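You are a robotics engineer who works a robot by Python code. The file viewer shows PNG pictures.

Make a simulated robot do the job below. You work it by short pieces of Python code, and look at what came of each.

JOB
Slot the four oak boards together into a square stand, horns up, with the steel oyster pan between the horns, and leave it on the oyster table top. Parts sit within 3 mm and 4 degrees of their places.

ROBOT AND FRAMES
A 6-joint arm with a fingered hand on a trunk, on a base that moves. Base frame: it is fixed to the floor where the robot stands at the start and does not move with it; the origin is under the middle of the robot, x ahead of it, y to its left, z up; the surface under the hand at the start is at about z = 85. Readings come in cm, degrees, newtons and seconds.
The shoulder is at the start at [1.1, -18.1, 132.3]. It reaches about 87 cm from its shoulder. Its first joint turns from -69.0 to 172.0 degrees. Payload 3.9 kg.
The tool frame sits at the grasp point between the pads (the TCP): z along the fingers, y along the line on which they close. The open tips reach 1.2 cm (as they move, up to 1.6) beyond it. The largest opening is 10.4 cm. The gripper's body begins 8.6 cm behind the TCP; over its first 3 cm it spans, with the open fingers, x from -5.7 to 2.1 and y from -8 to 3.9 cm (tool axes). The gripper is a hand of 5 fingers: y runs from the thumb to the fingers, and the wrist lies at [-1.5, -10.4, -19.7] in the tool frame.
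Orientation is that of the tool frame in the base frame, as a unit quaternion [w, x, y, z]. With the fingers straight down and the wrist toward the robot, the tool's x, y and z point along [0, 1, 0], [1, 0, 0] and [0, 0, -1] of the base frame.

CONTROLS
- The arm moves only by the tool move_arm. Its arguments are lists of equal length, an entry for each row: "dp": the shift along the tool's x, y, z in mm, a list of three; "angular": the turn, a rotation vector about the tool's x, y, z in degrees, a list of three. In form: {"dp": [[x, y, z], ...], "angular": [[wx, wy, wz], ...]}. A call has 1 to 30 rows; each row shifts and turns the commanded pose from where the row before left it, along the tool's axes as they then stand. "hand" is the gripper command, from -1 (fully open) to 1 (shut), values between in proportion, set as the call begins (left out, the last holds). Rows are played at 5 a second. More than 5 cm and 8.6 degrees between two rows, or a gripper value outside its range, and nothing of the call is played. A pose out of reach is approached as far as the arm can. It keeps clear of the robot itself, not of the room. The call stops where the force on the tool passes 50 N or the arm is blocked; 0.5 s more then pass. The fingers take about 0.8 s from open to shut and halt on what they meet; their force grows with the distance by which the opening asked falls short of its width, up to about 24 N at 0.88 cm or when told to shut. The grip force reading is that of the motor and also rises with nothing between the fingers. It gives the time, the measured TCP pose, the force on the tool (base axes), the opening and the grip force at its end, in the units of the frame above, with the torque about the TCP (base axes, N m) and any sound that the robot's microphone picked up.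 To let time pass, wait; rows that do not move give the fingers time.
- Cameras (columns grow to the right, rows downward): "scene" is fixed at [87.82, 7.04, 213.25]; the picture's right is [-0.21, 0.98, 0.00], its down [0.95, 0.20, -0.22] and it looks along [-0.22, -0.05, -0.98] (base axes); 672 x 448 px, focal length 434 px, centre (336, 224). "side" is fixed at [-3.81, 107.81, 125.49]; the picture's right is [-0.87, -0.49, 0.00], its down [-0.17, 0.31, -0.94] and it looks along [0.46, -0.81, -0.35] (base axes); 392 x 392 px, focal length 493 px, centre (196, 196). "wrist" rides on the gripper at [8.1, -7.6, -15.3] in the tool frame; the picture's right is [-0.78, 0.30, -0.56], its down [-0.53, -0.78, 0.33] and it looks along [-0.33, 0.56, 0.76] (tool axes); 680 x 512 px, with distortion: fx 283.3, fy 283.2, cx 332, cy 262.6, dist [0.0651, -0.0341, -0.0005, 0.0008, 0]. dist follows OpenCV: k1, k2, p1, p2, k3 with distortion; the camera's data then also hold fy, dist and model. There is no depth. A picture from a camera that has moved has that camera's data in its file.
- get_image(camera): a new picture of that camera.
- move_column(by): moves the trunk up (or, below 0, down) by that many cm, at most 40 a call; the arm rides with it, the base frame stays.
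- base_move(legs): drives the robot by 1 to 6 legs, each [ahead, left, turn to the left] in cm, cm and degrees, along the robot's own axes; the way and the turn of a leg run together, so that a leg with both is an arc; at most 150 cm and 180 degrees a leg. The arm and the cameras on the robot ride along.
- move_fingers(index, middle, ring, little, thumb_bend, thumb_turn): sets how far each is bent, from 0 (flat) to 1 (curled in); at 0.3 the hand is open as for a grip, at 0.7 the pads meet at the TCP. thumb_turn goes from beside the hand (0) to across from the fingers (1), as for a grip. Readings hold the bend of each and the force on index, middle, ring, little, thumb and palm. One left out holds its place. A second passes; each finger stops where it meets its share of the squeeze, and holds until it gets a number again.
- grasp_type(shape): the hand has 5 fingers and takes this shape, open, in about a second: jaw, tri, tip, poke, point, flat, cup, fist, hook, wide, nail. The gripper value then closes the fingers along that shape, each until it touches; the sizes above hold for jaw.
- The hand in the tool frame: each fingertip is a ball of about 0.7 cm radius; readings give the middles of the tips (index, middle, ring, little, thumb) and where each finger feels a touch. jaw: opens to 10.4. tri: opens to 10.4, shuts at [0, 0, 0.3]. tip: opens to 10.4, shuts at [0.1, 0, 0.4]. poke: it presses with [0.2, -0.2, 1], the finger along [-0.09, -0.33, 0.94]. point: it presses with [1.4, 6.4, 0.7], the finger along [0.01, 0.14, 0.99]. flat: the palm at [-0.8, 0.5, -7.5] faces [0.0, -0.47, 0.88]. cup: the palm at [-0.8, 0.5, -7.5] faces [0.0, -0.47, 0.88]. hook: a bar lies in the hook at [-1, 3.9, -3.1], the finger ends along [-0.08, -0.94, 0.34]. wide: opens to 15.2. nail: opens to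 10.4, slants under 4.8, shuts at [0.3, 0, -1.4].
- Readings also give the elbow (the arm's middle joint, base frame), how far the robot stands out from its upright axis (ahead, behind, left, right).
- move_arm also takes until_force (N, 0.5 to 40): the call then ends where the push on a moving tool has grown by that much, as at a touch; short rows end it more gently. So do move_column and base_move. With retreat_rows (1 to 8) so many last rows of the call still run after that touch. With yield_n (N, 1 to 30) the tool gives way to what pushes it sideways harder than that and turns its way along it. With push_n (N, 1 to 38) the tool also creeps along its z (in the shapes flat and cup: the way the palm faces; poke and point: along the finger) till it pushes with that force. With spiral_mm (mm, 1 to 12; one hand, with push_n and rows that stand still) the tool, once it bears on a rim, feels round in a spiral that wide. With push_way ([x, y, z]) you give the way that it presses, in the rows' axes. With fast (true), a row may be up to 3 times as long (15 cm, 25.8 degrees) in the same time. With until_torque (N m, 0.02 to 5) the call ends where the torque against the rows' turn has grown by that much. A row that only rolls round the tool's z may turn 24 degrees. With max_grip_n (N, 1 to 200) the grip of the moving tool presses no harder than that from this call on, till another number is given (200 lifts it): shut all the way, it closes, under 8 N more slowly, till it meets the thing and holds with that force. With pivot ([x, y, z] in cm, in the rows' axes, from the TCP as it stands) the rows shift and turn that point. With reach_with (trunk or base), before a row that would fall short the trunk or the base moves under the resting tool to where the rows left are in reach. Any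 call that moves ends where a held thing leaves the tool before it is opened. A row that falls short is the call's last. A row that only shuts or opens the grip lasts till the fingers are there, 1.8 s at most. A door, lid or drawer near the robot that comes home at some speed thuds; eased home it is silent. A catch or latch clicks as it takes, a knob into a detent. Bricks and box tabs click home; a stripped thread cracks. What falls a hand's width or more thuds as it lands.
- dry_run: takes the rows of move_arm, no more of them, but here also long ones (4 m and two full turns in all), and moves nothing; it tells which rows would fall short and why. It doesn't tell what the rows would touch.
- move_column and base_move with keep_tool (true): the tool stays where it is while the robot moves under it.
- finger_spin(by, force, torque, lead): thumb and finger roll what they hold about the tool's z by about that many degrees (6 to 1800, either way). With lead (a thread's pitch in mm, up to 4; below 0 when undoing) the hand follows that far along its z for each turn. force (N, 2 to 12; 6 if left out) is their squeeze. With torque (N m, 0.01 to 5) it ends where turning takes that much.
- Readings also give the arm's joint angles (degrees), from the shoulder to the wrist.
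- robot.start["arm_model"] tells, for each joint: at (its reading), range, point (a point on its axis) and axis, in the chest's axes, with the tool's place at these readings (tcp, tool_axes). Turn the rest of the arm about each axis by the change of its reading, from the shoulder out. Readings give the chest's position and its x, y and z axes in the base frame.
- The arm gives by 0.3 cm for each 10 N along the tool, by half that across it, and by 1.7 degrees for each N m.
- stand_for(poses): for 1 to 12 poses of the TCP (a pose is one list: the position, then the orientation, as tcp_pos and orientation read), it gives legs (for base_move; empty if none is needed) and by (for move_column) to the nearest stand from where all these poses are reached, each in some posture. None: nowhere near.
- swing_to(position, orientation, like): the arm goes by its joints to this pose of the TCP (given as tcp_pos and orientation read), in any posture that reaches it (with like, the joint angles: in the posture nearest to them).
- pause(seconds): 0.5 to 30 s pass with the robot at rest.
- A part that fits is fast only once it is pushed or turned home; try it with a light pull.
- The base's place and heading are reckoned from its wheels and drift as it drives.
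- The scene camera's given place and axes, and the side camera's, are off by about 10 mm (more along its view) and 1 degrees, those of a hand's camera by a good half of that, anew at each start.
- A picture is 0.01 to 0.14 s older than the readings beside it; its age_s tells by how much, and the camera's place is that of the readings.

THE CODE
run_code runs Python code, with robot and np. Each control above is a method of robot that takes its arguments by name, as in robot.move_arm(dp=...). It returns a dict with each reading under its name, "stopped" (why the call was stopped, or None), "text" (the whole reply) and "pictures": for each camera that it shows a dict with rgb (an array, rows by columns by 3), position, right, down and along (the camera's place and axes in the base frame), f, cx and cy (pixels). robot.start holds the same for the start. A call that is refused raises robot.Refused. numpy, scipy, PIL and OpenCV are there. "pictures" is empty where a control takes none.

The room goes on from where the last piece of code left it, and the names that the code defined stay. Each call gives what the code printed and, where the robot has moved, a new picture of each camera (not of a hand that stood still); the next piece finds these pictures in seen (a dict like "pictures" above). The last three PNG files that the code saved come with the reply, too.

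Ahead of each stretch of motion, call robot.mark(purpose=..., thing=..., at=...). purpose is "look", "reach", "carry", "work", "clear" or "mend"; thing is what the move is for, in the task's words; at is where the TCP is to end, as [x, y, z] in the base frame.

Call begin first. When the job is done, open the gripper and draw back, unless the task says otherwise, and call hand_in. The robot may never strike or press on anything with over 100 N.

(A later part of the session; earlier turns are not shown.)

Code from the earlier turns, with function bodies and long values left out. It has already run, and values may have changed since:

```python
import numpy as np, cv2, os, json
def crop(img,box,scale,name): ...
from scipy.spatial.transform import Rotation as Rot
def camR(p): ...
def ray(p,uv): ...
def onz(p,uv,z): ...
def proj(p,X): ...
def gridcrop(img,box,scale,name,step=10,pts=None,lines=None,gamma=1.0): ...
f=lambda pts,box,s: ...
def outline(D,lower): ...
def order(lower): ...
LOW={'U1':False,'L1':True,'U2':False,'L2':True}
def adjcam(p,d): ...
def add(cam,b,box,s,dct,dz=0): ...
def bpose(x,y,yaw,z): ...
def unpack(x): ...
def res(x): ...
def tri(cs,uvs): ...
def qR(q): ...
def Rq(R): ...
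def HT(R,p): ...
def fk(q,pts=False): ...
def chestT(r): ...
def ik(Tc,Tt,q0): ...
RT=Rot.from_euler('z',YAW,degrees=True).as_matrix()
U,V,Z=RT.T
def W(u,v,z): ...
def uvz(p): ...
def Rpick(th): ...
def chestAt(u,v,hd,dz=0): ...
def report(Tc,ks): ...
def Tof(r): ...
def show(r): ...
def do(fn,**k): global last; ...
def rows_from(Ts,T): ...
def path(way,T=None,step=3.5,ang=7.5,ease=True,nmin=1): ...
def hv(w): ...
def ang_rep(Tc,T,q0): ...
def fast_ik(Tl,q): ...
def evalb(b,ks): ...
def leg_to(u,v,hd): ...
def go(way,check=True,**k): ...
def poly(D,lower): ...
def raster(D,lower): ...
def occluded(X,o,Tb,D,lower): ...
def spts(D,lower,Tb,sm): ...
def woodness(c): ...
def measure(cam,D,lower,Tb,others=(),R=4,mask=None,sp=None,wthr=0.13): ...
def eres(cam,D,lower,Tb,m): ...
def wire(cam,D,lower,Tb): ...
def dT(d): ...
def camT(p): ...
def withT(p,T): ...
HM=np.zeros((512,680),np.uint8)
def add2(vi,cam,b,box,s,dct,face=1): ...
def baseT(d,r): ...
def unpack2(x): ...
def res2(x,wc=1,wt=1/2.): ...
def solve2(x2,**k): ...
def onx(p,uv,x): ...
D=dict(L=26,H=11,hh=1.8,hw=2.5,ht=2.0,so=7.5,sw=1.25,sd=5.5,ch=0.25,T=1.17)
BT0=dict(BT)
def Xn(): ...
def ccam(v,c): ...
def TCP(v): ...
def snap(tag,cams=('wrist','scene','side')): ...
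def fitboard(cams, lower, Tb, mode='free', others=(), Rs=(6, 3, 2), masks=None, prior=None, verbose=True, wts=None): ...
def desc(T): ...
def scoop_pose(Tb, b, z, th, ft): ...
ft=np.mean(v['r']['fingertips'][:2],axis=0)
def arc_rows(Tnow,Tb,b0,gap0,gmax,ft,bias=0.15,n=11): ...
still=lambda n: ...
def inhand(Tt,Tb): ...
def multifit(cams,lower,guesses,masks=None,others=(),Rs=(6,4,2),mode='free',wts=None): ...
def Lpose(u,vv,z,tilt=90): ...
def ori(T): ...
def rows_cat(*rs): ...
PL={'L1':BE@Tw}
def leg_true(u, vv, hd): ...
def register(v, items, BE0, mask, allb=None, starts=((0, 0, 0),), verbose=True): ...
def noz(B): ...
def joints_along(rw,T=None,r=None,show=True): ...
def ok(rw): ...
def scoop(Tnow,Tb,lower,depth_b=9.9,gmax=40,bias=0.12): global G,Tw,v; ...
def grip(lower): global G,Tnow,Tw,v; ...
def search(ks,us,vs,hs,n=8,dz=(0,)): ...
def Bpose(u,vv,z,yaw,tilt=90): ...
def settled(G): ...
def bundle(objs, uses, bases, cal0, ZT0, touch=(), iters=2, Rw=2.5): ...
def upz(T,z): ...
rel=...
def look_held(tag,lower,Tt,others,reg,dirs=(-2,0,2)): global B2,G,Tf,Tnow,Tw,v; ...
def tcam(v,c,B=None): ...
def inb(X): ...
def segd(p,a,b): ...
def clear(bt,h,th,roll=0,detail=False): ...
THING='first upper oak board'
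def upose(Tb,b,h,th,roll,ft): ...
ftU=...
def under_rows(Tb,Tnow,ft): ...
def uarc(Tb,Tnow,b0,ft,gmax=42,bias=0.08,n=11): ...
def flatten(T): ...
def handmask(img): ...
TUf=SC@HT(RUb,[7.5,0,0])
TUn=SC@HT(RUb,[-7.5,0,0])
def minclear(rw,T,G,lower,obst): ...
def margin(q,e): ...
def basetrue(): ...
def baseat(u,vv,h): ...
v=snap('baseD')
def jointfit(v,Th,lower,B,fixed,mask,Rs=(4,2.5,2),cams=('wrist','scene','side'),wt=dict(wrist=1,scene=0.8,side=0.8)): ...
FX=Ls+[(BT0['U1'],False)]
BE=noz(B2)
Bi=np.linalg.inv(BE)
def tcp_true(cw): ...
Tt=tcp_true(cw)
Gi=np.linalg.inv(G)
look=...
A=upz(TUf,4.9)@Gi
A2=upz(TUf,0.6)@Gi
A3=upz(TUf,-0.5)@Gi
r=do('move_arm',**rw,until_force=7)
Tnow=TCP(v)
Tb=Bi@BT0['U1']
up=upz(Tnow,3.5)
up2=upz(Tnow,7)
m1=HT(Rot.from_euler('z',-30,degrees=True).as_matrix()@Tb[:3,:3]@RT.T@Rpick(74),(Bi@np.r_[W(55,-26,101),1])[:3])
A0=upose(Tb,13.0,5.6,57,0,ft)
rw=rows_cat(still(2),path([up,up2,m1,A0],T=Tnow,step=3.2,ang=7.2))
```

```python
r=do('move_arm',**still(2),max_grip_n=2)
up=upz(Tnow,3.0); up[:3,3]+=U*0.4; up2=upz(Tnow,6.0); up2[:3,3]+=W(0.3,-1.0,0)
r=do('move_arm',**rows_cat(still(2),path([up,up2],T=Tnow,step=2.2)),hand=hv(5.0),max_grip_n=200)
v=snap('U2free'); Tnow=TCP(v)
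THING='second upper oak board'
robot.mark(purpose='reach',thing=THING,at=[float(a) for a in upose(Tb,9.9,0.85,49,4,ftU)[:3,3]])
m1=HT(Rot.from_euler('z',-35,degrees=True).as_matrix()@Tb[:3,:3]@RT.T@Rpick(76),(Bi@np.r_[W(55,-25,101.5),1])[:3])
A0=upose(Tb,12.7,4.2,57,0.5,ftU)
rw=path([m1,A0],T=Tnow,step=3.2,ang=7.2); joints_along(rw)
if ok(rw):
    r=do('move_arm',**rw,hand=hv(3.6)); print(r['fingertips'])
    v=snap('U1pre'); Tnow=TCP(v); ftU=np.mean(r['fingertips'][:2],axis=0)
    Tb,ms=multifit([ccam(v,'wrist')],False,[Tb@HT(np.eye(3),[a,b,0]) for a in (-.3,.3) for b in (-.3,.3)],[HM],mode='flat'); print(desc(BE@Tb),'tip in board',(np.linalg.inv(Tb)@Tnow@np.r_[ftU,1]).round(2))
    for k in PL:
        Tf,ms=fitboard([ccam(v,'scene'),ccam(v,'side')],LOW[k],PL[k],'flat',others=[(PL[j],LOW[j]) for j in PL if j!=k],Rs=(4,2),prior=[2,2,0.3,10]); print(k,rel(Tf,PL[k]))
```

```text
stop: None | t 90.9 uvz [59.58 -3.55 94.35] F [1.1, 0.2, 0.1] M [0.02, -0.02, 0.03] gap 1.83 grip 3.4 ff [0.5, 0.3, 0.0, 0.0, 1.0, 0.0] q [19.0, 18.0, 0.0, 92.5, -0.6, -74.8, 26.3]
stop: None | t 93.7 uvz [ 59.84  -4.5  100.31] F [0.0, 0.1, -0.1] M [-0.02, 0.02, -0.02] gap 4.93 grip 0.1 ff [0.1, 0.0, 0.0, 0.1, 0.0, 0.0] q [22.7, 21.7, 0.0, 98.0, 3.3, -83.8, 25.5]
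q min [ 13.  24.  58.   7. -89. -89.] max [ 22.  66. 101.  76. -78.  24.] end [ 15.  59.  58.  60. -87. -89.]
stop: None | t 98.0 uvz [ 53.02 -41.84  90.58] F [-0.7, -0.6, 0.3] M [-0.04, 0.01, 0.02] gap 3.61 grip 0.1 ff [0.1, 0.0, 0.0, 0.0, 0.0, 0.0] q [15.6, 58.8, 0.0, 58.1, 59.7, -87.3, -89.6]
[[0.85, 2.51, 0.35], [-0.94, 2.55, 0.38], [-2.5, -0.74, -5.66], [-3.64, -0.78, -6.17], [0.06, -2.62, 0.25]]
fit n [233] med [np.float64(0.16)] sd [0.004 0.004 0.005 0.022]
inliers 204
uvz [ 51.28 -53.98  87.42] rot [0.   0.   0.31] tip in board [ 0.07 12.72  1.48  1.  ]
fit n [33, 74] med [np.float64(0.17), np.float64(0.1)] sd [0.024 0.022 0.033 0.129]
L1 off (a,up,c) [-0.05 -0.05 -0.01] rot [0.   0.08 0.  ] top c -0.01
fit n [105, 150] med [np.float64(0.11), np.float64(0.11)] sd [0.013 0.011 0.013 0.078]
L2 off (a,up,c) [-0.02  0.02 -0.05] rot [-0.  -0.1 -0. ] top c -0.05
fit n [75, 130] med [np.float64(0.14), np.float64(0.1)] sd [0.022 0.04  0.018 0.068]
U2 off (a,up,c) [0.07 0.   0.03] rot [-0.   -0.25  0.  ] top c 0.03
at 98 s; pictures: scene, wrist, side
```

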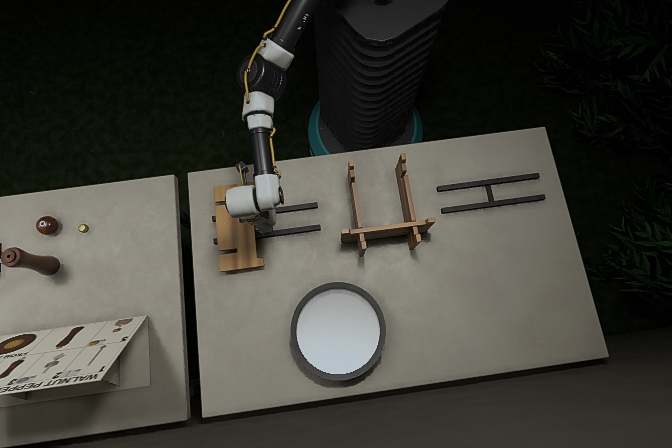

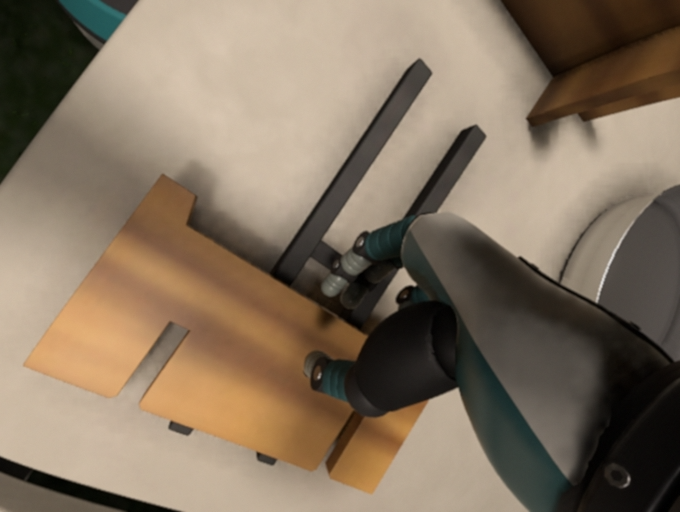

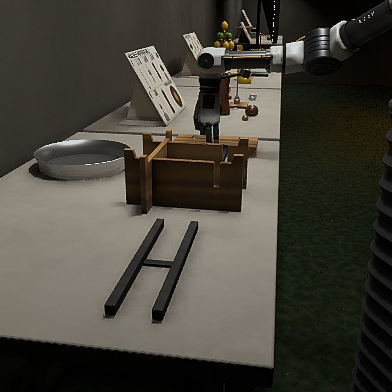

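```python
Ti=np.linalg.inv(Tb); print('bar',inb(onz(ccam(v,'wrist'),[(312,256),(322,241)],Tb[2,3]-1.8)))
rw=path([upose(Tb,12.2,2.3,56.3,1,ftU),upose(Tb,12.0,1.35,56,1.5,ftU)],T=Tnow,step=0.9)
if ok(rw):
    r=do('move_arm',**rw,until_force=2.5); print([l for l in r['text'].split('\n') if 'touch' in l])
    v=snap('U1entry'); Tnow=TCP(v); ftU=np.mean(r['fingertips'][:2],axis=0)
    Tb,ms=multifit([ccam(v,'wrist')],False,[Tb],[HM],mode='flat'); print(desc(BE@Tb),'tip in board',(np.linalg.inv(Tb)@Tnow@np.r_[ftU,1]).round(2))
    rw=under_rows(Tb,Tnow,ftU); joints_along(rw); print(ok(rw))
```

```text
bar [[-2.26, 13.81], [-2.27, 15.24]]
stop: None | t 99.7 uvz [ 53.08 -42.58  88.16] F [0.0, -0.1, 0.9] M [0.02, 0.01, 0.04] gap 3.61 grip 0.1 ff [0.0, 0.0, 0.0, 0.0, 0.0, 0.0] q [16.3, 56.3, 0.0, 54.2, 55.9, -83.6, -92.0]
[]
fit n [229] med [np.float64(0.12)] sd [0.003 0.004 0.004 0.019]
inliers 194
uvz [ 51.35 -54.02  87.5 ] rot [0.   0.   0.08] tip in board [ 0.04 11.93 -1.04  1.  ]
q min [ 10.  57.  54.  52. -82. -92.] max [ 16.  57.  59.  57. -79. -87.] end [ 10.  57.  59.  52. -79. -87.]
True
at 100 s; pictures: scene, wrist, side
```

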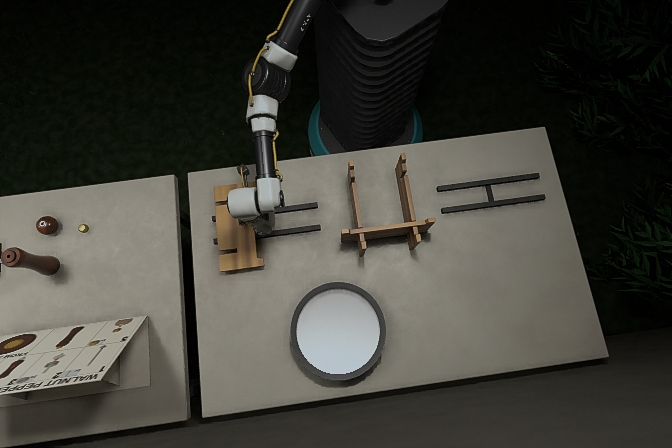

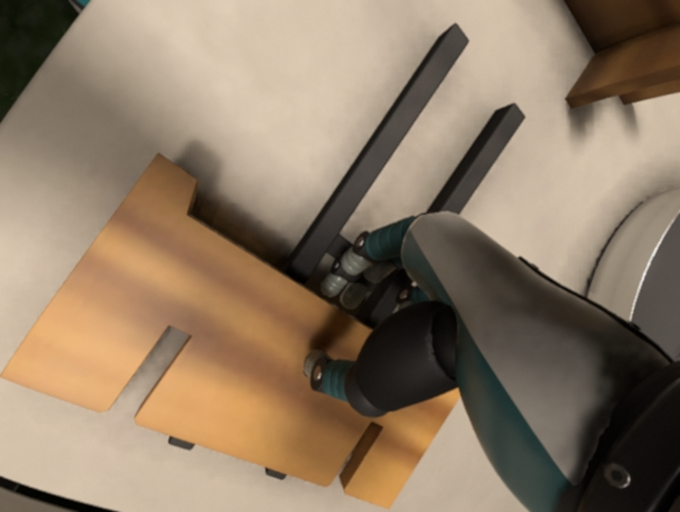

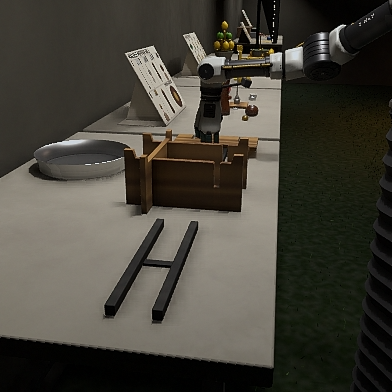

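```python
r=do('move_arm',**rw); print([l for l in r['text'].split('\n') if 'touch' in l])
v=snap('U1under'); Tnow=TCP(v)
Tb2,ms=multifit([ccam(v,'wrist')],False,[Tb,Tb@HT(np.eye(3),[0,-0.4,0])],[HM]); tb=(np.linalg.inv(Tb2)@Tnow@np.r_[ftU,1]); sh=(np.linalg.inv(Tb)@Tb2)[:3,3]; print(desc(BE@Tb2),'tip in board',tb.round(2),'shift',sh.round(2))
if tb[1]<10.15 and abs(sh[1])<0.45:
    Tb=flatten(Tb2); rw,Te=uarc(Tb,Tnow,tb[1],ftU); joints_along(rw)
    robot.mark(purpose='work',thing=THING,at=[float(a) for a in Te[:3,3]])
    if ok(rw):
        r=do('move_arm',**rw); print([l for l in r['text'].split('\n') if 'touch' in l])
        v=snap('U1tilt'); Tnow=TCP(v)
        gs=[Tb@HT(np.eye(3),[0,-0.1,-0.6])@dT(np.array([0,0,0,42+a,0,0.]))@HT(np.eye(3),[0,0,0.6]) for a in (-2,0,2)]
        Tw,ms=multifit([ccam(v,'wrist')],False,gs,[HM]); tb=(np.linalg.inv(Tw)@Tnow@np.r_[ftU,1]); print(desc(BE@Tw),'tip in board',tb.round(2))
```

```text
stop: None | t 101.2 uvz [ 52.86 -44.36  87.78] F [-0.4, 0.5, -1.5] M [-0.01, 0.01, 0.0] gap 3.57 grip 0.1 ff [0.7, 0.1, 0.0, 0.0, 0.0, 0.0] q [8.9, 57.4, 0.0, 60.6, 52.5, -78.3, -85.8]
['touch: [[0.91, 2.72, -0.93], -, -, -, -]']
fit n [209] med [np.float64(0.1)] sd [0.003 0.005 0.006 0.1   0.033 0.029]
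inliers 184
uvz [ 51.46 -54.08  87.54] rot [0.02 0.   0.18] tip in board [-0.08  9.97 -1.52  1.  ] shift [ 0.1  -0.06  0.04]
q min [ 11.  57.  58.  48. -90. -88.] max [ 16.  61.  60.  51. -80. -87.] end [ 15.  61.  60.  50. -90. -88.]
stop: None | t 103.9 uvz [ 53.27 -46.69  94.84] F [1.2, -0.2, -1.0] M [0.01, 0.0, 0.01] gap 3.61 grip 0.0 ff [0.8, 0.1, 0.0, 0.1, 0.0, 0.0] q [15.8, 60.9, 0.0, 59.4, 49.4, -89.9, -88.7]
['touch: [[0.77, 1.91, 0.41], -, -, -, -]']
fit n [162] med [np.float64(0.13)] sd [0.01  0.033 0.013 0.072 0.058 0.059]
inliers 127
uvz [ 51.34 -54.82  86.89] rot [41.32 -0.68 -0.52] tip in board [ 0.07 10.   -0.95  1.  ]
at 104 s; pictures: scene, wrist, side
```

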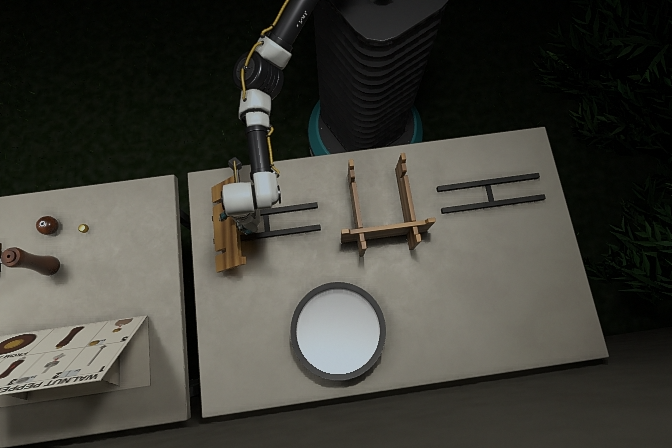

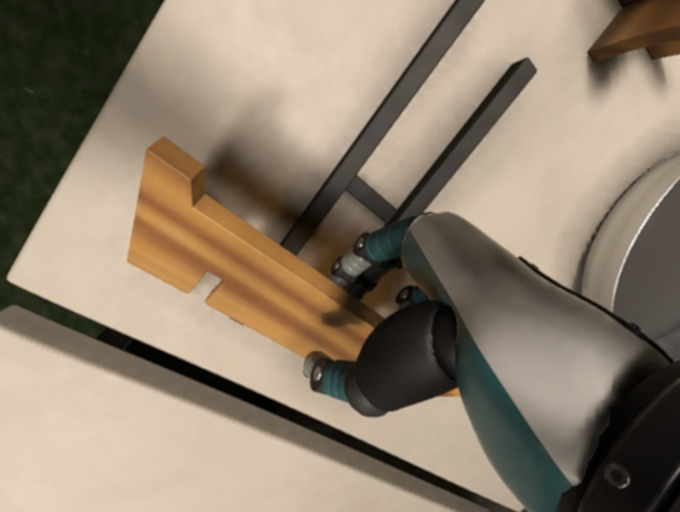

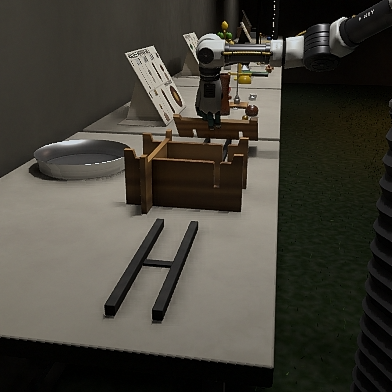

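```python
G=np.linalg.inv(Tnow)@Tw
robot.mark(purpose='reach',thing=THING,at=[float(a) for a in Tnow[:3,3]])
r=do('move_arm',**still(1),hand=1); print([l for l in r['text'].split('\n') if 'touch' in l])
v=snap('U1grip'); Tnow=TCP(v); HMG=handmask(v['wrist']['rgb'])
Tw,ms=multifit([ccam(v,'wrist')],False,[Tw@dT(np.array([0,b,0.3*b,a,0,0.])) for a in (0,1.5,3) for b in (0,0.4)],[HMG]); G=inhand(Tnow,Tw); Gi=np.linalg.inv(G); print(desc(BE@Tw))
TUn2=TUn@HT(np.eye(3),[0,0,0.03])
w1=Tw.copy(); w1[:3,3]+=W(0,3.0,2.0); w1=w1@dT(np.array([0,0,0,16,0,0.]))
way=[w1@Gi,Bi@Bpose(50,-41,93,5,84)@Gi,Bi@Bpose(46.5,-28,99.2,-45)@Gi,Bi@upz(TUn2@HT(np.eye(3),[5,0,0]),13.6)@Gi,Bi@upz(TUn2,11.9)@Gi]
rw=path(way,T=Tnow,step=2.5,ang=6.5); print(len(rw['dp'])); print(joints_along(rw).round(0).T); print(ok(rw)); print(minclear(rw,Tnow,G,False,[(PL[k],LOW[k]) for k in PL]))
```

```text
stop: None | t 106.7 uvz [ 53.32 -46.69  94.77] F [1.1, 0.0, -0.8] M [0.03, 0.04, 0.03] gap 1.89 grip 24.2 ff [8.4, 9.5, 0.1, 0.0, 16.3, 0.1] q [15.8, 60.9, 0.0, 59.4, 49.4, -89.8, -88.7]
['touch: [[0.91, 1.95, 0.32], [-0.88, 1.69, 0.28], -, -, [0.08, 0.71, -0.04]]']
fit n [229] med [np.float64(0.13)] sd [0.005 0.014 0.005 0.046 0.032 0.056]
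inliers 190
in hand: top middle [-0.11  1.39 -1.22] rot(tool xyz) [4.13 0.64 2.32]
uvz [ 51.38 -54.55  87.45] rot [41.31 -1.61 -1.41]
27
q min [ -27.   13.   51.   -6. -109.  -96.] max [ 23. 100. 143. 150. -49.  61.] end [  11.   13.  135.   -6. -108.   23.]
[[  16.   17.   20.   23.   22.   16.    8.   -4.  -27.  -18.  -16.  -10.
    -7.  -10.  -11.  -13.  -15.  -17.    5.    2.   -3.   -7.   -8.   -2.
     7.   10.   11.]
 [  62.   65.   67.   68.   70.   74.   80.   86.   98.   96.   97.   95.
    94.   96.   97.   98.  100.  100.   62.   61.   61.   61.   60.   48.
    26.   16.   13.]
 [  59.   58.   54.   51.   51.   53.   55.   56.   54.   64.   66.   77.
    85.  114.  123.  129.  133.  135.  137.  141.  143.  143.  143.  142.
   138.  136.  135.]
 [  53.   59.   65.   70.   79.   91.  106.  123.  150.  141.  141.  126.
   114.   93.   87.   82.   77.   70.   59.   55.   48.   38.   30.   20.
     5.   -3.   -6.]
 [ -90.  -91.  -93.  -95.  -95.  -93.  -88.  -82.  -72.  -65.  -63.  -56.
   -53.  -49.  -49.  -49.  -49.  -52. -101. -100.  -96.  -92.  -92. -100.
  -109. -109. -108.]
 [ -89.  -91.  -95.  -96.  -94.  -90.  -88.  -89.  -94.  -82.  -75.  -54.
   -35.    5.   17.   27.   35.   45.   42.   47.   51.   56.   61.   54.
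    34.   26.   23.]]
NOT OK: would fall short: row 9, 10, 11, 12, 13, 14, 15, 16, 17, 18, 19, 20, 21, 22, 23, 24, 25, 26, 27 (row 9: the arm can't take that pose from this posture; short by 0.9 cm and 3.0 degrees; another posture of the arm reaches the last pose; with reach_with the robot looks for a place from which the rows are in reach)
False
[[ 9.   9.   9.   9.   9.   9.   9.   9.   9.   9.   9.   9.   9.   9.
   6.8  4.4  2.4  1.5  2.1  2.8  3.   3.   2.9  2.7  2.1  1.5  1.5]
 [87.5 88.1 88.9 89.6 90.3 91.  91.9 92.8 93.7 94.7 95.7 96.7 97.6 98.3
  98.9 99.2 99.2 99.2 99.1 99.1 99.  98.9 98.8 98.6 98.  97.3 96.9]]
at 107 s; pictures: scene, wrist, side
```

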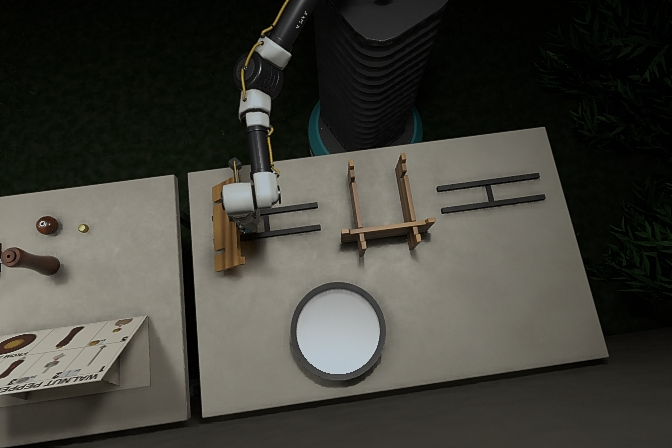

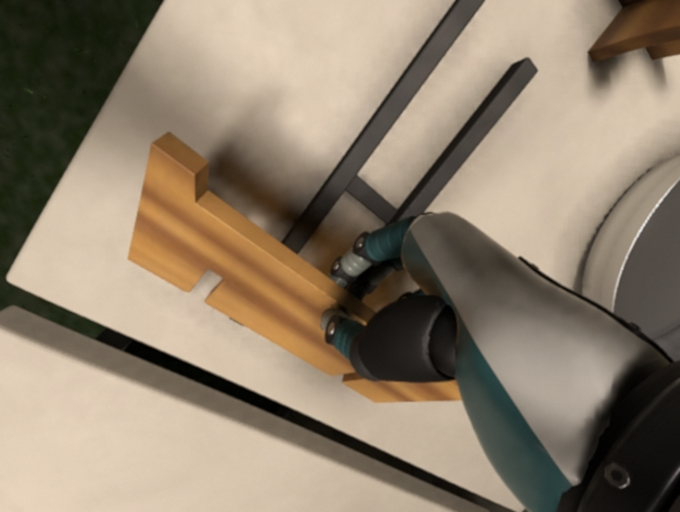

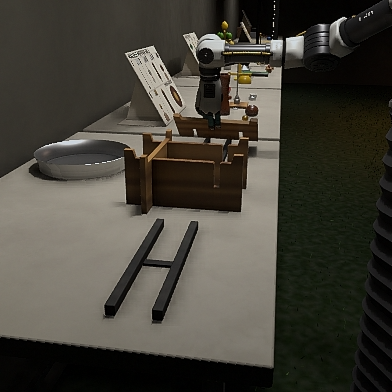

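```python
from scipy.spatial import cKDTree
def cloud(T,lo,n=20):
    Po=poly(D,lo); Qo=np.vstack([np.linspace(Po[i],Po[(i+1)%len(Po)],n) for i in range(len(Po))]); return (np.c_[Qo,0*Qo[:,0],1+0*Qo[:,0]]@T.T)[:,:3]
tree=cKDTree(np.vstack([cloud(PL[k],LOW[k],30) for k in PL])); Qb=np.c_[cloud(np.eye(4),False,16),np.ones(320)]
def mkway(p):
    return [Bi@Bpose(51.4,-50.5,89.8,18.5,50)@Gi,Bi@Bpose(p[0],p[1],p[2],p[3],p[4])@Gi,Bi@Bpose(p[5],p[6],p[7],p[8],90)@Gi,Bi@upz(TUn2@HT(np.eye(3),[p[9],0,-p[10]]),13.6)@Gi,Bi@upz(TUn2,11.9)@Gi]
def score(p,verbose=False):
    rw=path(mkway(p),T=Tnow,step=2.6,ang=6.5); q=joints_along(rw,show=False); T=Tnow; d=9
    for i,(dp,an) in enumerate(zip(rw['dp'],rw['angular'])):
        T=T@dT(np.r_[np.array(dp)/10,an])
        if i<len(rw['dp'])-4: d=min(d,tree.query((Qb@(BE@T@G).T)[:,:3])[0].min())
    dq=np.abs(np.diff(q,axis=0)).max()
    c=max(0,q[:,1].max()-62)+2*max(0,-q[:,4].min()-111)+2*max(0,q[:,2].max()-138)+20*max(0,1.7-d)+0.4*len(q)+0.5*max(0,dq-9)+2*max(0,8-q[:,1].min())
    if verbose: print(q.round(0).T,d,dq)
    return c
rng=np.random.default_rng(0); p=np.array([55,-32,94,15,65,55,-18,99.5,-25,2,2.]); best=score(p); print(best)
lo=np.array([48,-45,91,-20,50,46,-28,99.2,-70,0,0]); hi=np.array([60,-22,100,25,90,60,-6,100.5,10,6,3])
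for it in range(140):
    pn=np.clip(p+rng.normal(size=11)*np.array([1.5,2,1,6,5,1.5,2,.3,6,1,.7])*(rng.random(11)<0.5),lo,hi); c=score(pn)
    if c<best: best,p=c,pn
print(best,p.round(1)); score(p,True)
rw=path(mkway(p),T=Tnow,step=2.6,ang=6.5); print(len(rw['dp']),ok(rw))
```

```text
83.45615215751133
14.37588620790541 [ 54.2 -45.   94.8   5.   50.4  50.9  -6.4  99.9 -49.1   3.3   2.4]
[[  15.   14.   17.   25.   35.   41.   40.   38.   35.   32.   29.   26.
    23.   21.   20.   18.   17.   15.   13.   10.   10.    8.    8.    9.
    11.   11.]
 [  62.   65.   66.   62.   58.   54.   55.   55.   56.   58.   58.   59.
    59.   58.   57.   55.   53.   51.   49.   48.   44.   42.   36.   27.
    17.   13.]
 [  61.   64.   64.   62.   57.   54.   58.   64.   70.   77.   84.   90.
    97.  102.  108.  113.  117.  121.  125.  129.  131.  133.  135.  136.
   135.  135.]
 [  53.   60.   62.   55.   47.   41.   45.   49.   54.   58.   61.   63.
    63.   61.   59.   55.   50.   45.   41.   36.   29.   24.   15.    7.
    -2.   -6.]
 [ -91.  -92.  -96. -100. -104. -106. -106. -106. -105. -103. -100.  -97.
   -95.  -93.  -91.  -91.  -91.  -91.  -90.  -90.  -95.  -99. -104. -107.
  -109. -108.]
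 [ -88.  -87.  -85.  -83.  -81.  -79.  -72.  -63.  -54.  -45.  -35.  -26.
   -17.   -8.   -0.    7.   14.   20.   25.   31.   35.   39.   40.   34.
    27.   23.]] 1.7634757334402842 9.74584243644686
26 True
at 107 s; pictures: scene, wrist, side
```

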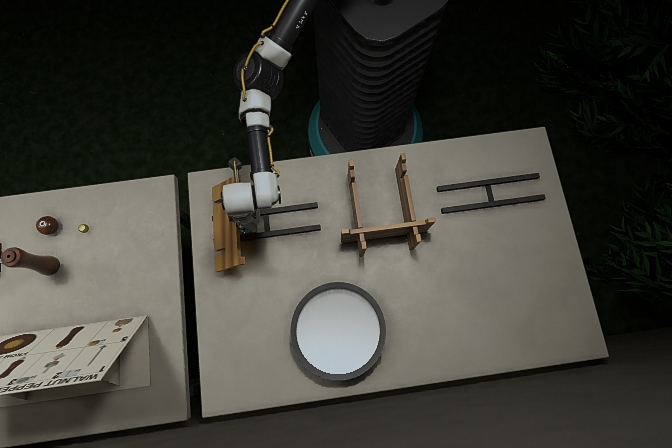

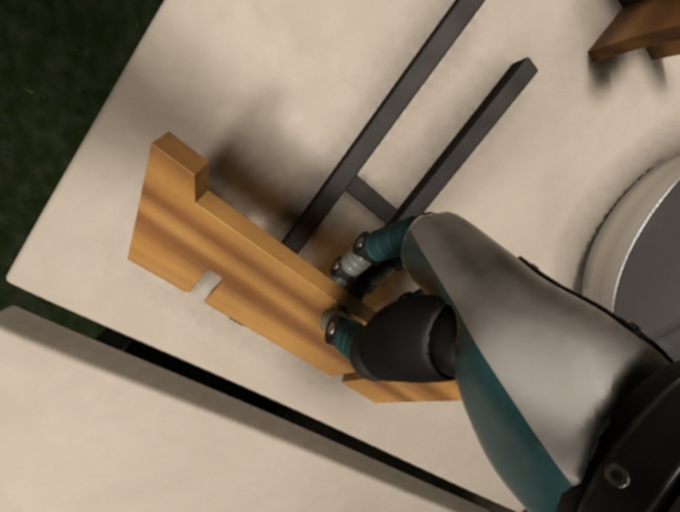

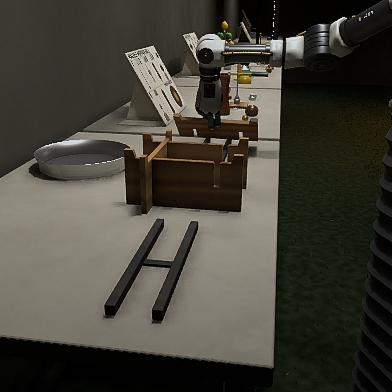

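```python
p2=p.copy(); p2[2]=96.0; p2[7]=100.6; p2[1]=-44; p2[4]=53
way=mkway(p2); way[-1]=Bi@upz(TUn2,12.1)@Gi; way[-2]=upz(way[-2],0.4)
rw=path(way,T=Tnow,step=2.6,ang=6.5); joints_along(rw); mc=minclear(rw,Tnow,G,False,[(PL[k],LOW[k]) for k in PL]); print(mc)
robot.mark(purpose='carry',thing=THING,at=[float(a) for a in way[-1][:3,3]])
if ok(rw) and mc[0,:-3].min()>1.9:
    r=do('move_arm',**rw)
    FX=[(PL[k],LOW[k]) for k in PL]
    look('U1hover',TUn2,FX)
```

```text
q min [   9.   13.   58.   -6. -109.  -88.] max [ 40.  66. 136.  66. -90.  40.] end [  11.   13.  135.   -6. -109.   23.]
[[  9.    9.    9.    9.    9.    9.    9.    9.    9.    9.    9.    6.8
    3.1   2.6   3.3   3.6   3.5   3.7   4.1   4.6   4.4   3.9   3.2   2.4
    1.6   1.6]
 [ 87.8  88.9  90.5  92.3  94.2  95.6  96.1  96.4  96.7  97.   97.4  97.7
   98.   98.4  98.8  99.2  99.5  99.9 100.3 100.6 100.4  99.9  99.2  98.4
   97.5  97.1]]
stop: None | t 113.0 uvz [ 43.89  -3.73 106.44] F [0.1, -0.4, -2.3] M [0.02, 0.03, -0.01] gap 1.8 grip 23.9 ff [8.9, 8.6, 0.0, 0.1, 17.5, 0.1] q [10.6, 13.7, 0.0, 134.7, -5.3, -108.4, 23.8]
fit n [226] med [np.float64(0.16)] sd [0.006 0.018 0.005 0.051 0.04  0.051]
inliers 184
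[('wr', 0, 119, 0.2), ('wr', 1, 137, 0.37), ('wr', 2, 114, 0.14), ('wr', 3, 223, 0.18), ('sc', 3, 134, 0.21), ('si', 3, 184, 0.2)] [-0.06 -0.28 -0.    0.27 -0.    0.04]
all   off (a,up,c) [ 0.02 11.57  0.33] rot [-0.12 -0.23 -0.71] top c 0.30
[('wr', 0, 118, 0.19), ('wr', 1, 137, 0.37), ('wr', 2, 114, 0.15), ('wr', 3, 226, 0.17)] [-0.04 -0.3  -0.    0.3   0.02  0.06]
wrist off (a,up,c) [ 0.02 11.53  0.31] rot [-0.17 -0.22 -0.76] top c 0.28
in hand: top middle [-0.16  1.28 -1.11] rot(tool xyz) [4.18 1.38 2.85]
at 113 s; pictures: scene, wrist, side, c.png
```

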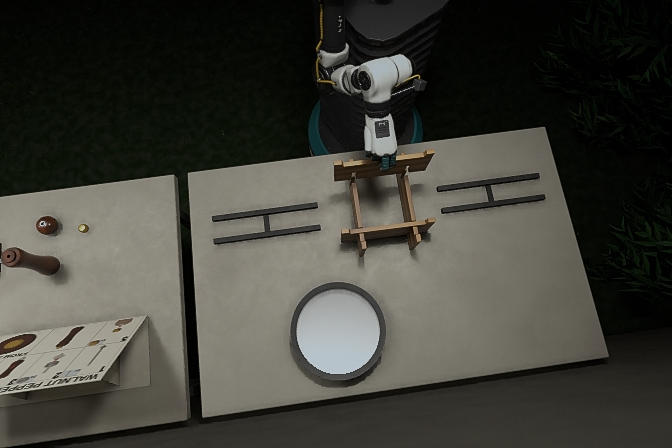

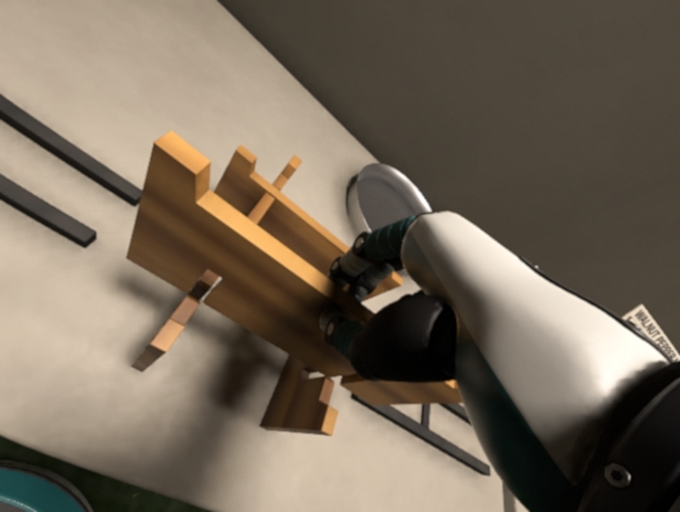

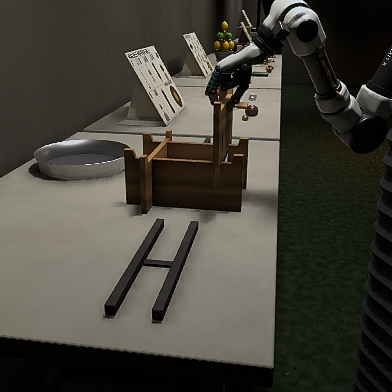

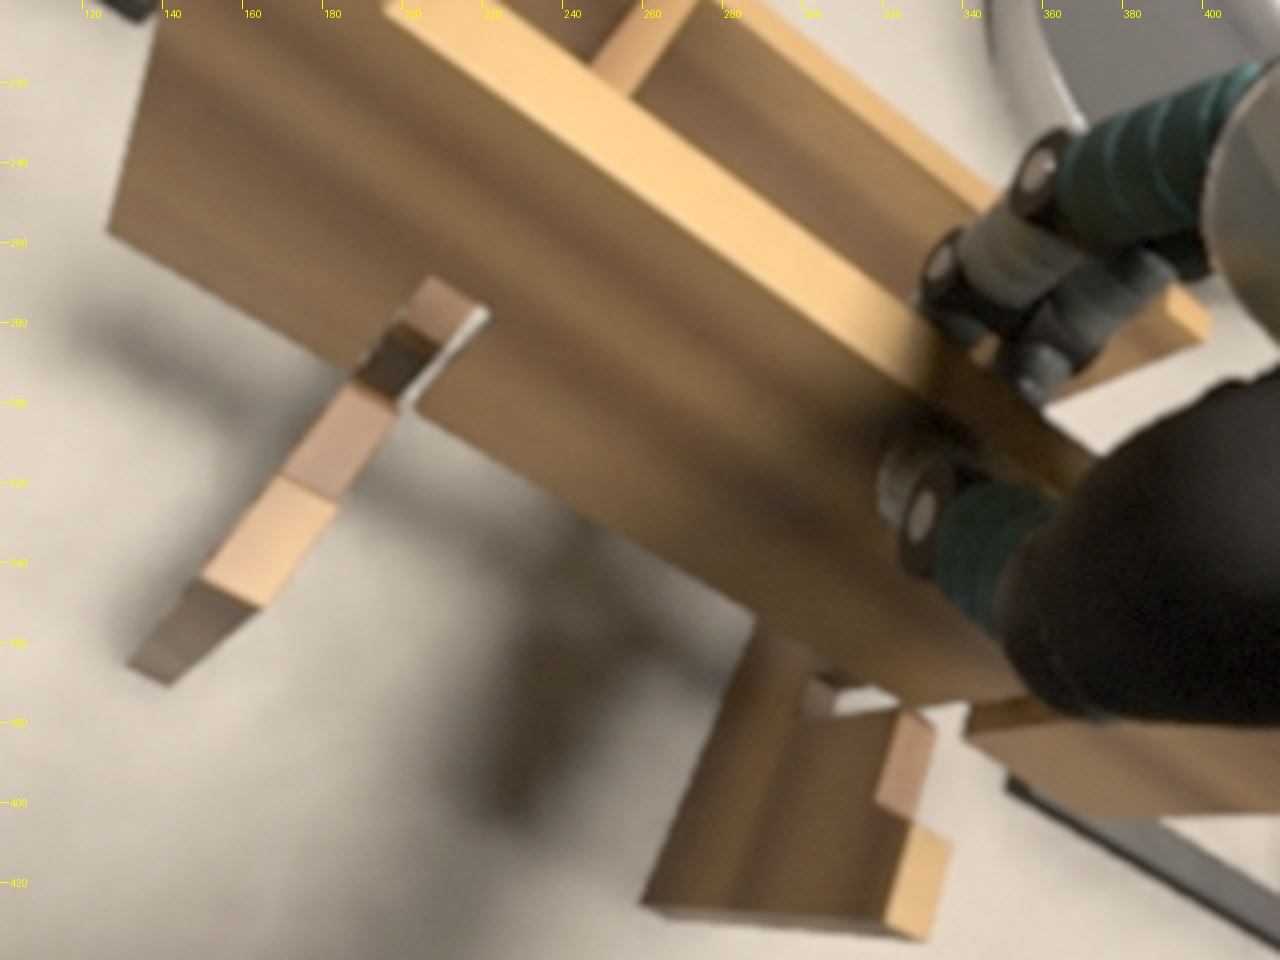

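```python
rw=path([upz(TUn2,11.5)@Gi,upz(TUn2,11.3)@Gi],T=Tt,step=0.3,ease=False)
r=do('move_arm',**rw)
look('U1mouth',TUn2,FX)
full=rows_cat(path([upz(TUn2,10.4)@Gi],T=Tt,step=0.25,ease=False),path([upz(TUn2,-0.5)@Gi],T=upz(TUn2,10.4)@Gi,step=0.5,ease=False)); joints_along(full); print(ok(full))
```

```text
stop: None | t 113.8 uvz [ 44.24  -3.5  106.31] F [-0.2, 0.1, -2.9] M [-0.03, 0.02, -0.01] gap 1.8 grip 24.4 ff [8.9, 8.6, 0.0, 0.1, 17.6, 0.0] q [11.0, 12.6, 0.0, 133.7, -6.8, -107.6, 22.4]
fit n [220] med [np.float64(0.14)] sd [0.006 0.017 0.006 0.049 0.038 0.05 ]
inliers 181
[('wr', 0, 116, 0.17), ('wr', 1, 193, 0.54), ('wr', 2, 111, 0.16), ('wr', 3, 220, 0.16), ('sc', 3, 132, 0.26), ('si', 3, 192, 0.21)] [ 0.01 -0.17  0.04  0.37  0.06  0.21]
all   off (a,up,c) [-0.02 11.41 -0.09] rot [ 0.32 -0.19 -0.22] top c -0.03
[('wr', 0, 117, 0.16), ('wr', 1, 195, 0.5), ('wr', 2, 111, 0.19), ('wr', 3, 220, 0.15)] [ 0.07 -0.21  0.07  0.43  0.17  0.24]
wrist off (a,up,c) [-0.02 11.39 -0.11] rot [ 0.22 -0.17 -0.34] top c -0.07
in hand: top middle [-0.17  1.27 -1.11] rot(tool xyz) [4.06 1.38 2.84]
q min [  -4.   10.  123.  -10. -107.   22.] max [ 11.  13. 134.  -7. -83.  26.] end [ -4.  10. 123. -10. -83.  26.]
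True
at 114 s; pictures: scene, wrist, side, c.png
```

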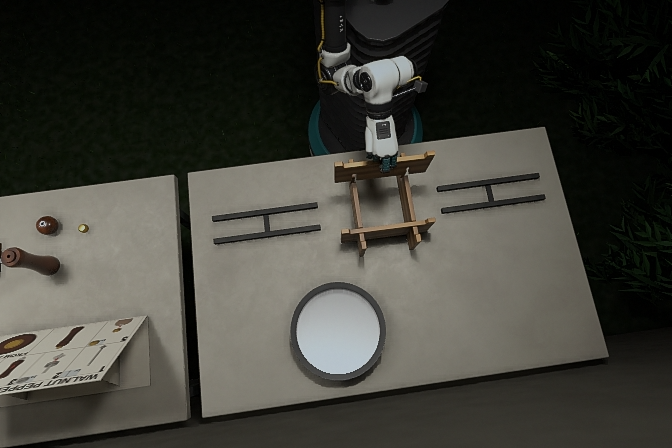

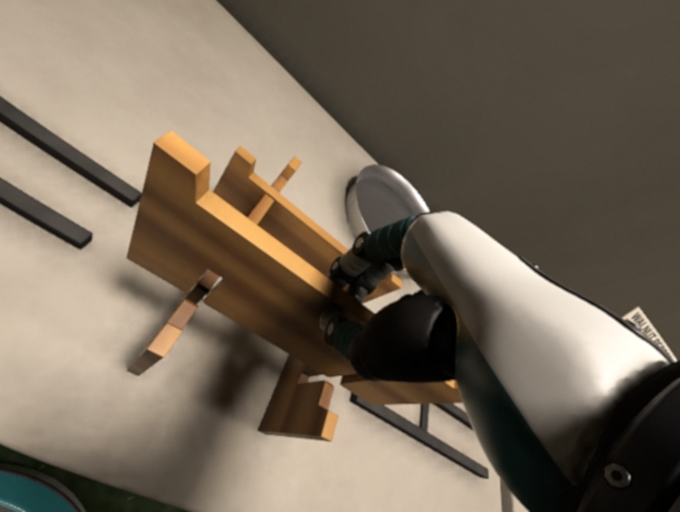

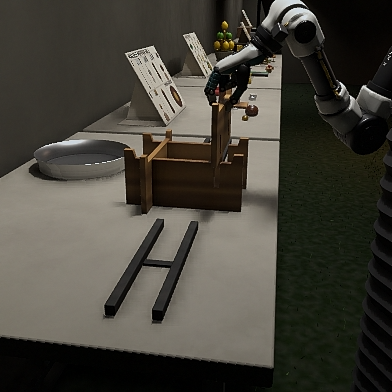

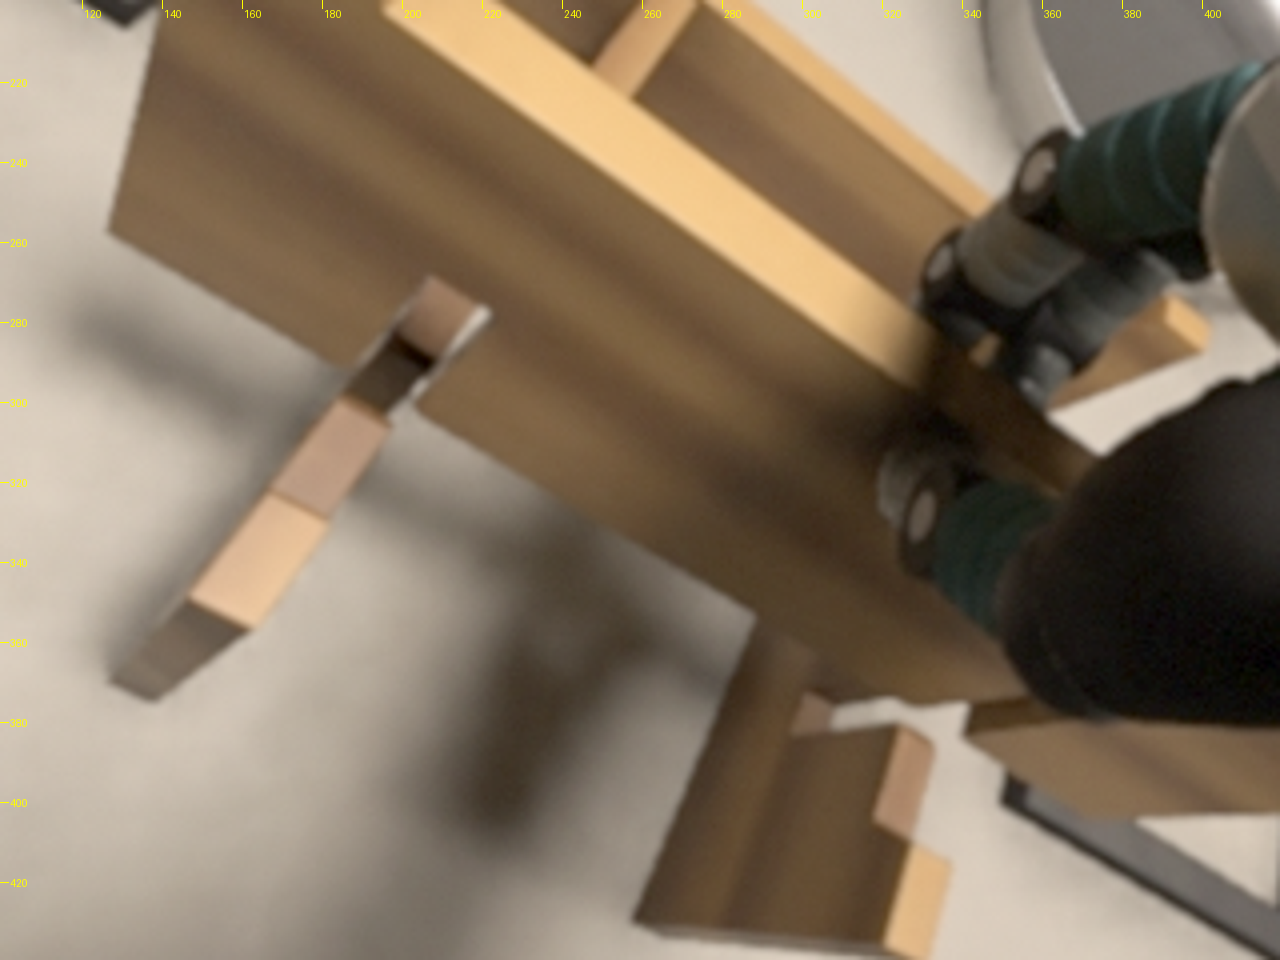

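```python
robot.mark(purpose='work',thing=THING,at=[float(a) for a in (Bi@TUn2@Gi)[:3,3]])
aim=TUn2@HT(np.eye(3),[0,0,-0.02])
A=upz(aim,10.5)@Gi; A2=upz(aim,5.95)@Gi
rw=rows_cat(path([A],T=Tt,step=0.25,ease=False),path([A2],T=A,step=0.5,ease=False))
r=do('move_arm',**rw,until_force=4)
look('U1half',TUn2,FX)
```

```text
stop: None | t 117.0 uvz [ 44.25  -3.51 100.77] F [0.0, -0.2, -2.0] M [0.01, 0.03, -0.01] gap 1.49 grip 24.4 ff [8.6, 8.9, 0.0, 0.0, 17.6, 0.1] q [3.4, 10.9, 0.0, 129.5, -9.0, -96.4, 23.7]
fit n [185] med [np.float64(0.1)] sd [0.007 0.02  0.005 0.052 0.043 0.056]
inliers 160
[('wr', 0, 111, 0.2), ('wr', 1, 196, 0.53), ('wr', 2, 180, 0.25), ('wr', 3, 184, 0.09), ('sc', 3, 126, 0.23), ('si', 3, 151, 0.27)] [ 0.09 -0.3   0.07  0.19  0.09 -0.01]
all   off (a,up,c) [ 0.05  5.9  -0.39] rot [ 2.45 -0.1   0.36] top c 0.08
[('wr', 0, 111, 0.18), ('wr', 1, 197, 0.46), ('wr', 2, 180, 0.24), ('wr', 3, 186, 0.1)] [ 0.15 -0.25  0.11  0.15  0.2  -0.08]
wrist off (a,up,c) [ 0.03  5.86 -0.41] rot [ 2.22 -0.25  0.43] top c 0.02
in hand: top middle [-0.22  1.17 -1.05] rot(tool xyz) [1.6  1.28 2.7 ]
at 117 s; pictures: scene, wrist, side, c.png
```

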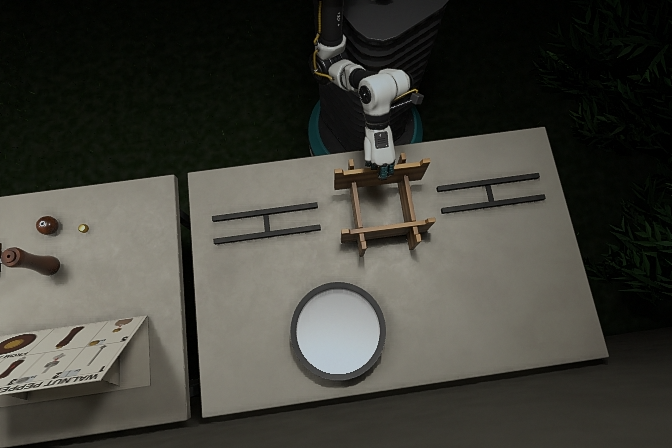

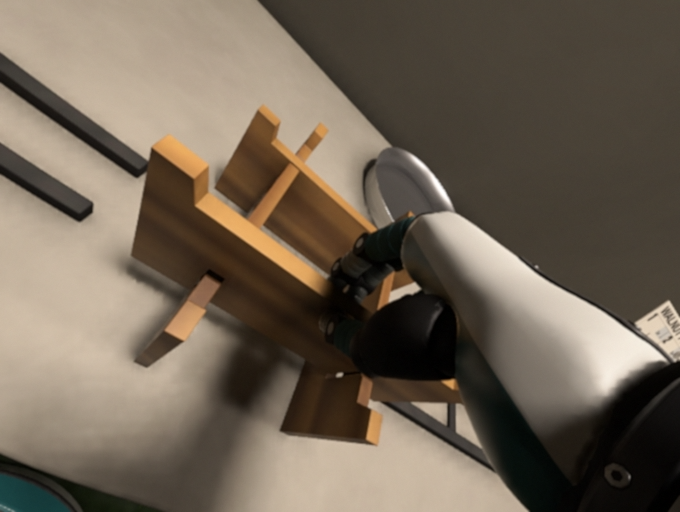

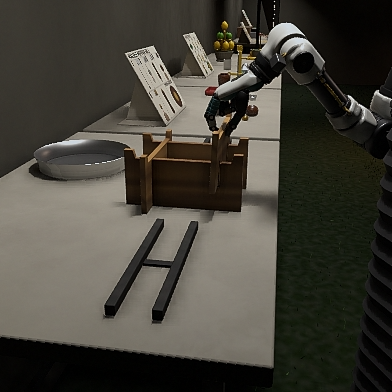

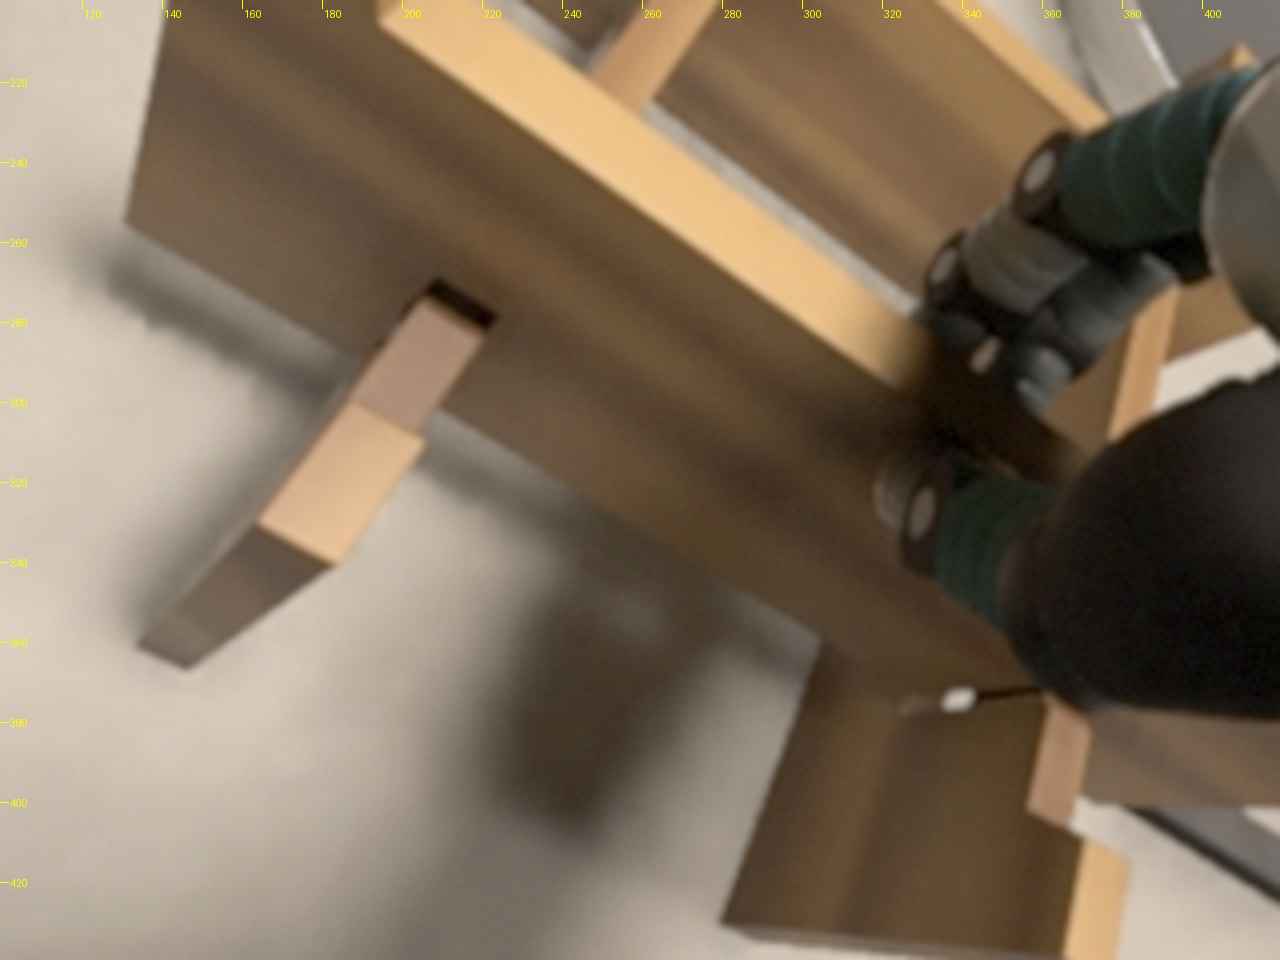

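```python
rw=path([upz(TUn2,5.75)@Gi],T=Tt,step=0.2,ang=0.9,ease=False)
r=do('move_arm',**rw,until_force=4)
look('U1half2',TUn2,FX)
```

```text
stop: None | t 118.2 uvz [ 44.29  -3.47 100.78] F [0.1, -0.9, -1.8] M [0.01, 0.0, 0.0] gap 1.6 grip 24.4 ff [8.9, 9.1, 0.0, 0.1, 17.8, 0.0] q [4.7, 12.9, 0.0, 128.9, -5.3, -99.3, 24.9]
fit n [187] med [np.float64(0.15)] sd [0.008 0.022 0.006 0.054 0.047 0.058]
inliers 174
[('wr', 0, 95, 0.21), ('wr', 1, 201, 0.37), ('wr', 2, 181, 0.28), ('wr', 3, 187, 0.11), ('sc', 3, 118, 0.31), ('si', 3, 138, 0.21)] [ 0.05 -0.13  0.1   0.49  0.08  0.19]
all   off (a,up,c) [-0.06  5.69 -0.02] rot [ 0.04  0.01 -0.25] top c -0.02
[('wr', 0, 94, 0.21), ('wr', 1, 200, 0.36), ('wr', 2, 180, 0.29), ('wr', 3, 188, 0.16)] [ 0.11 -0.12  0.14  0.5   0.21  0.18]
wrist off (a,up,c) [-0.09  5.58 -0.06] rot [-0.3  -0.2  -0.12] top c -0.12
in hand: top middle [-0.18  1.18 -1.02] rot(tool xyz) [1.33 1.29 3.11]
at 118 s; pictures: scene, wrist, side, c.png
```

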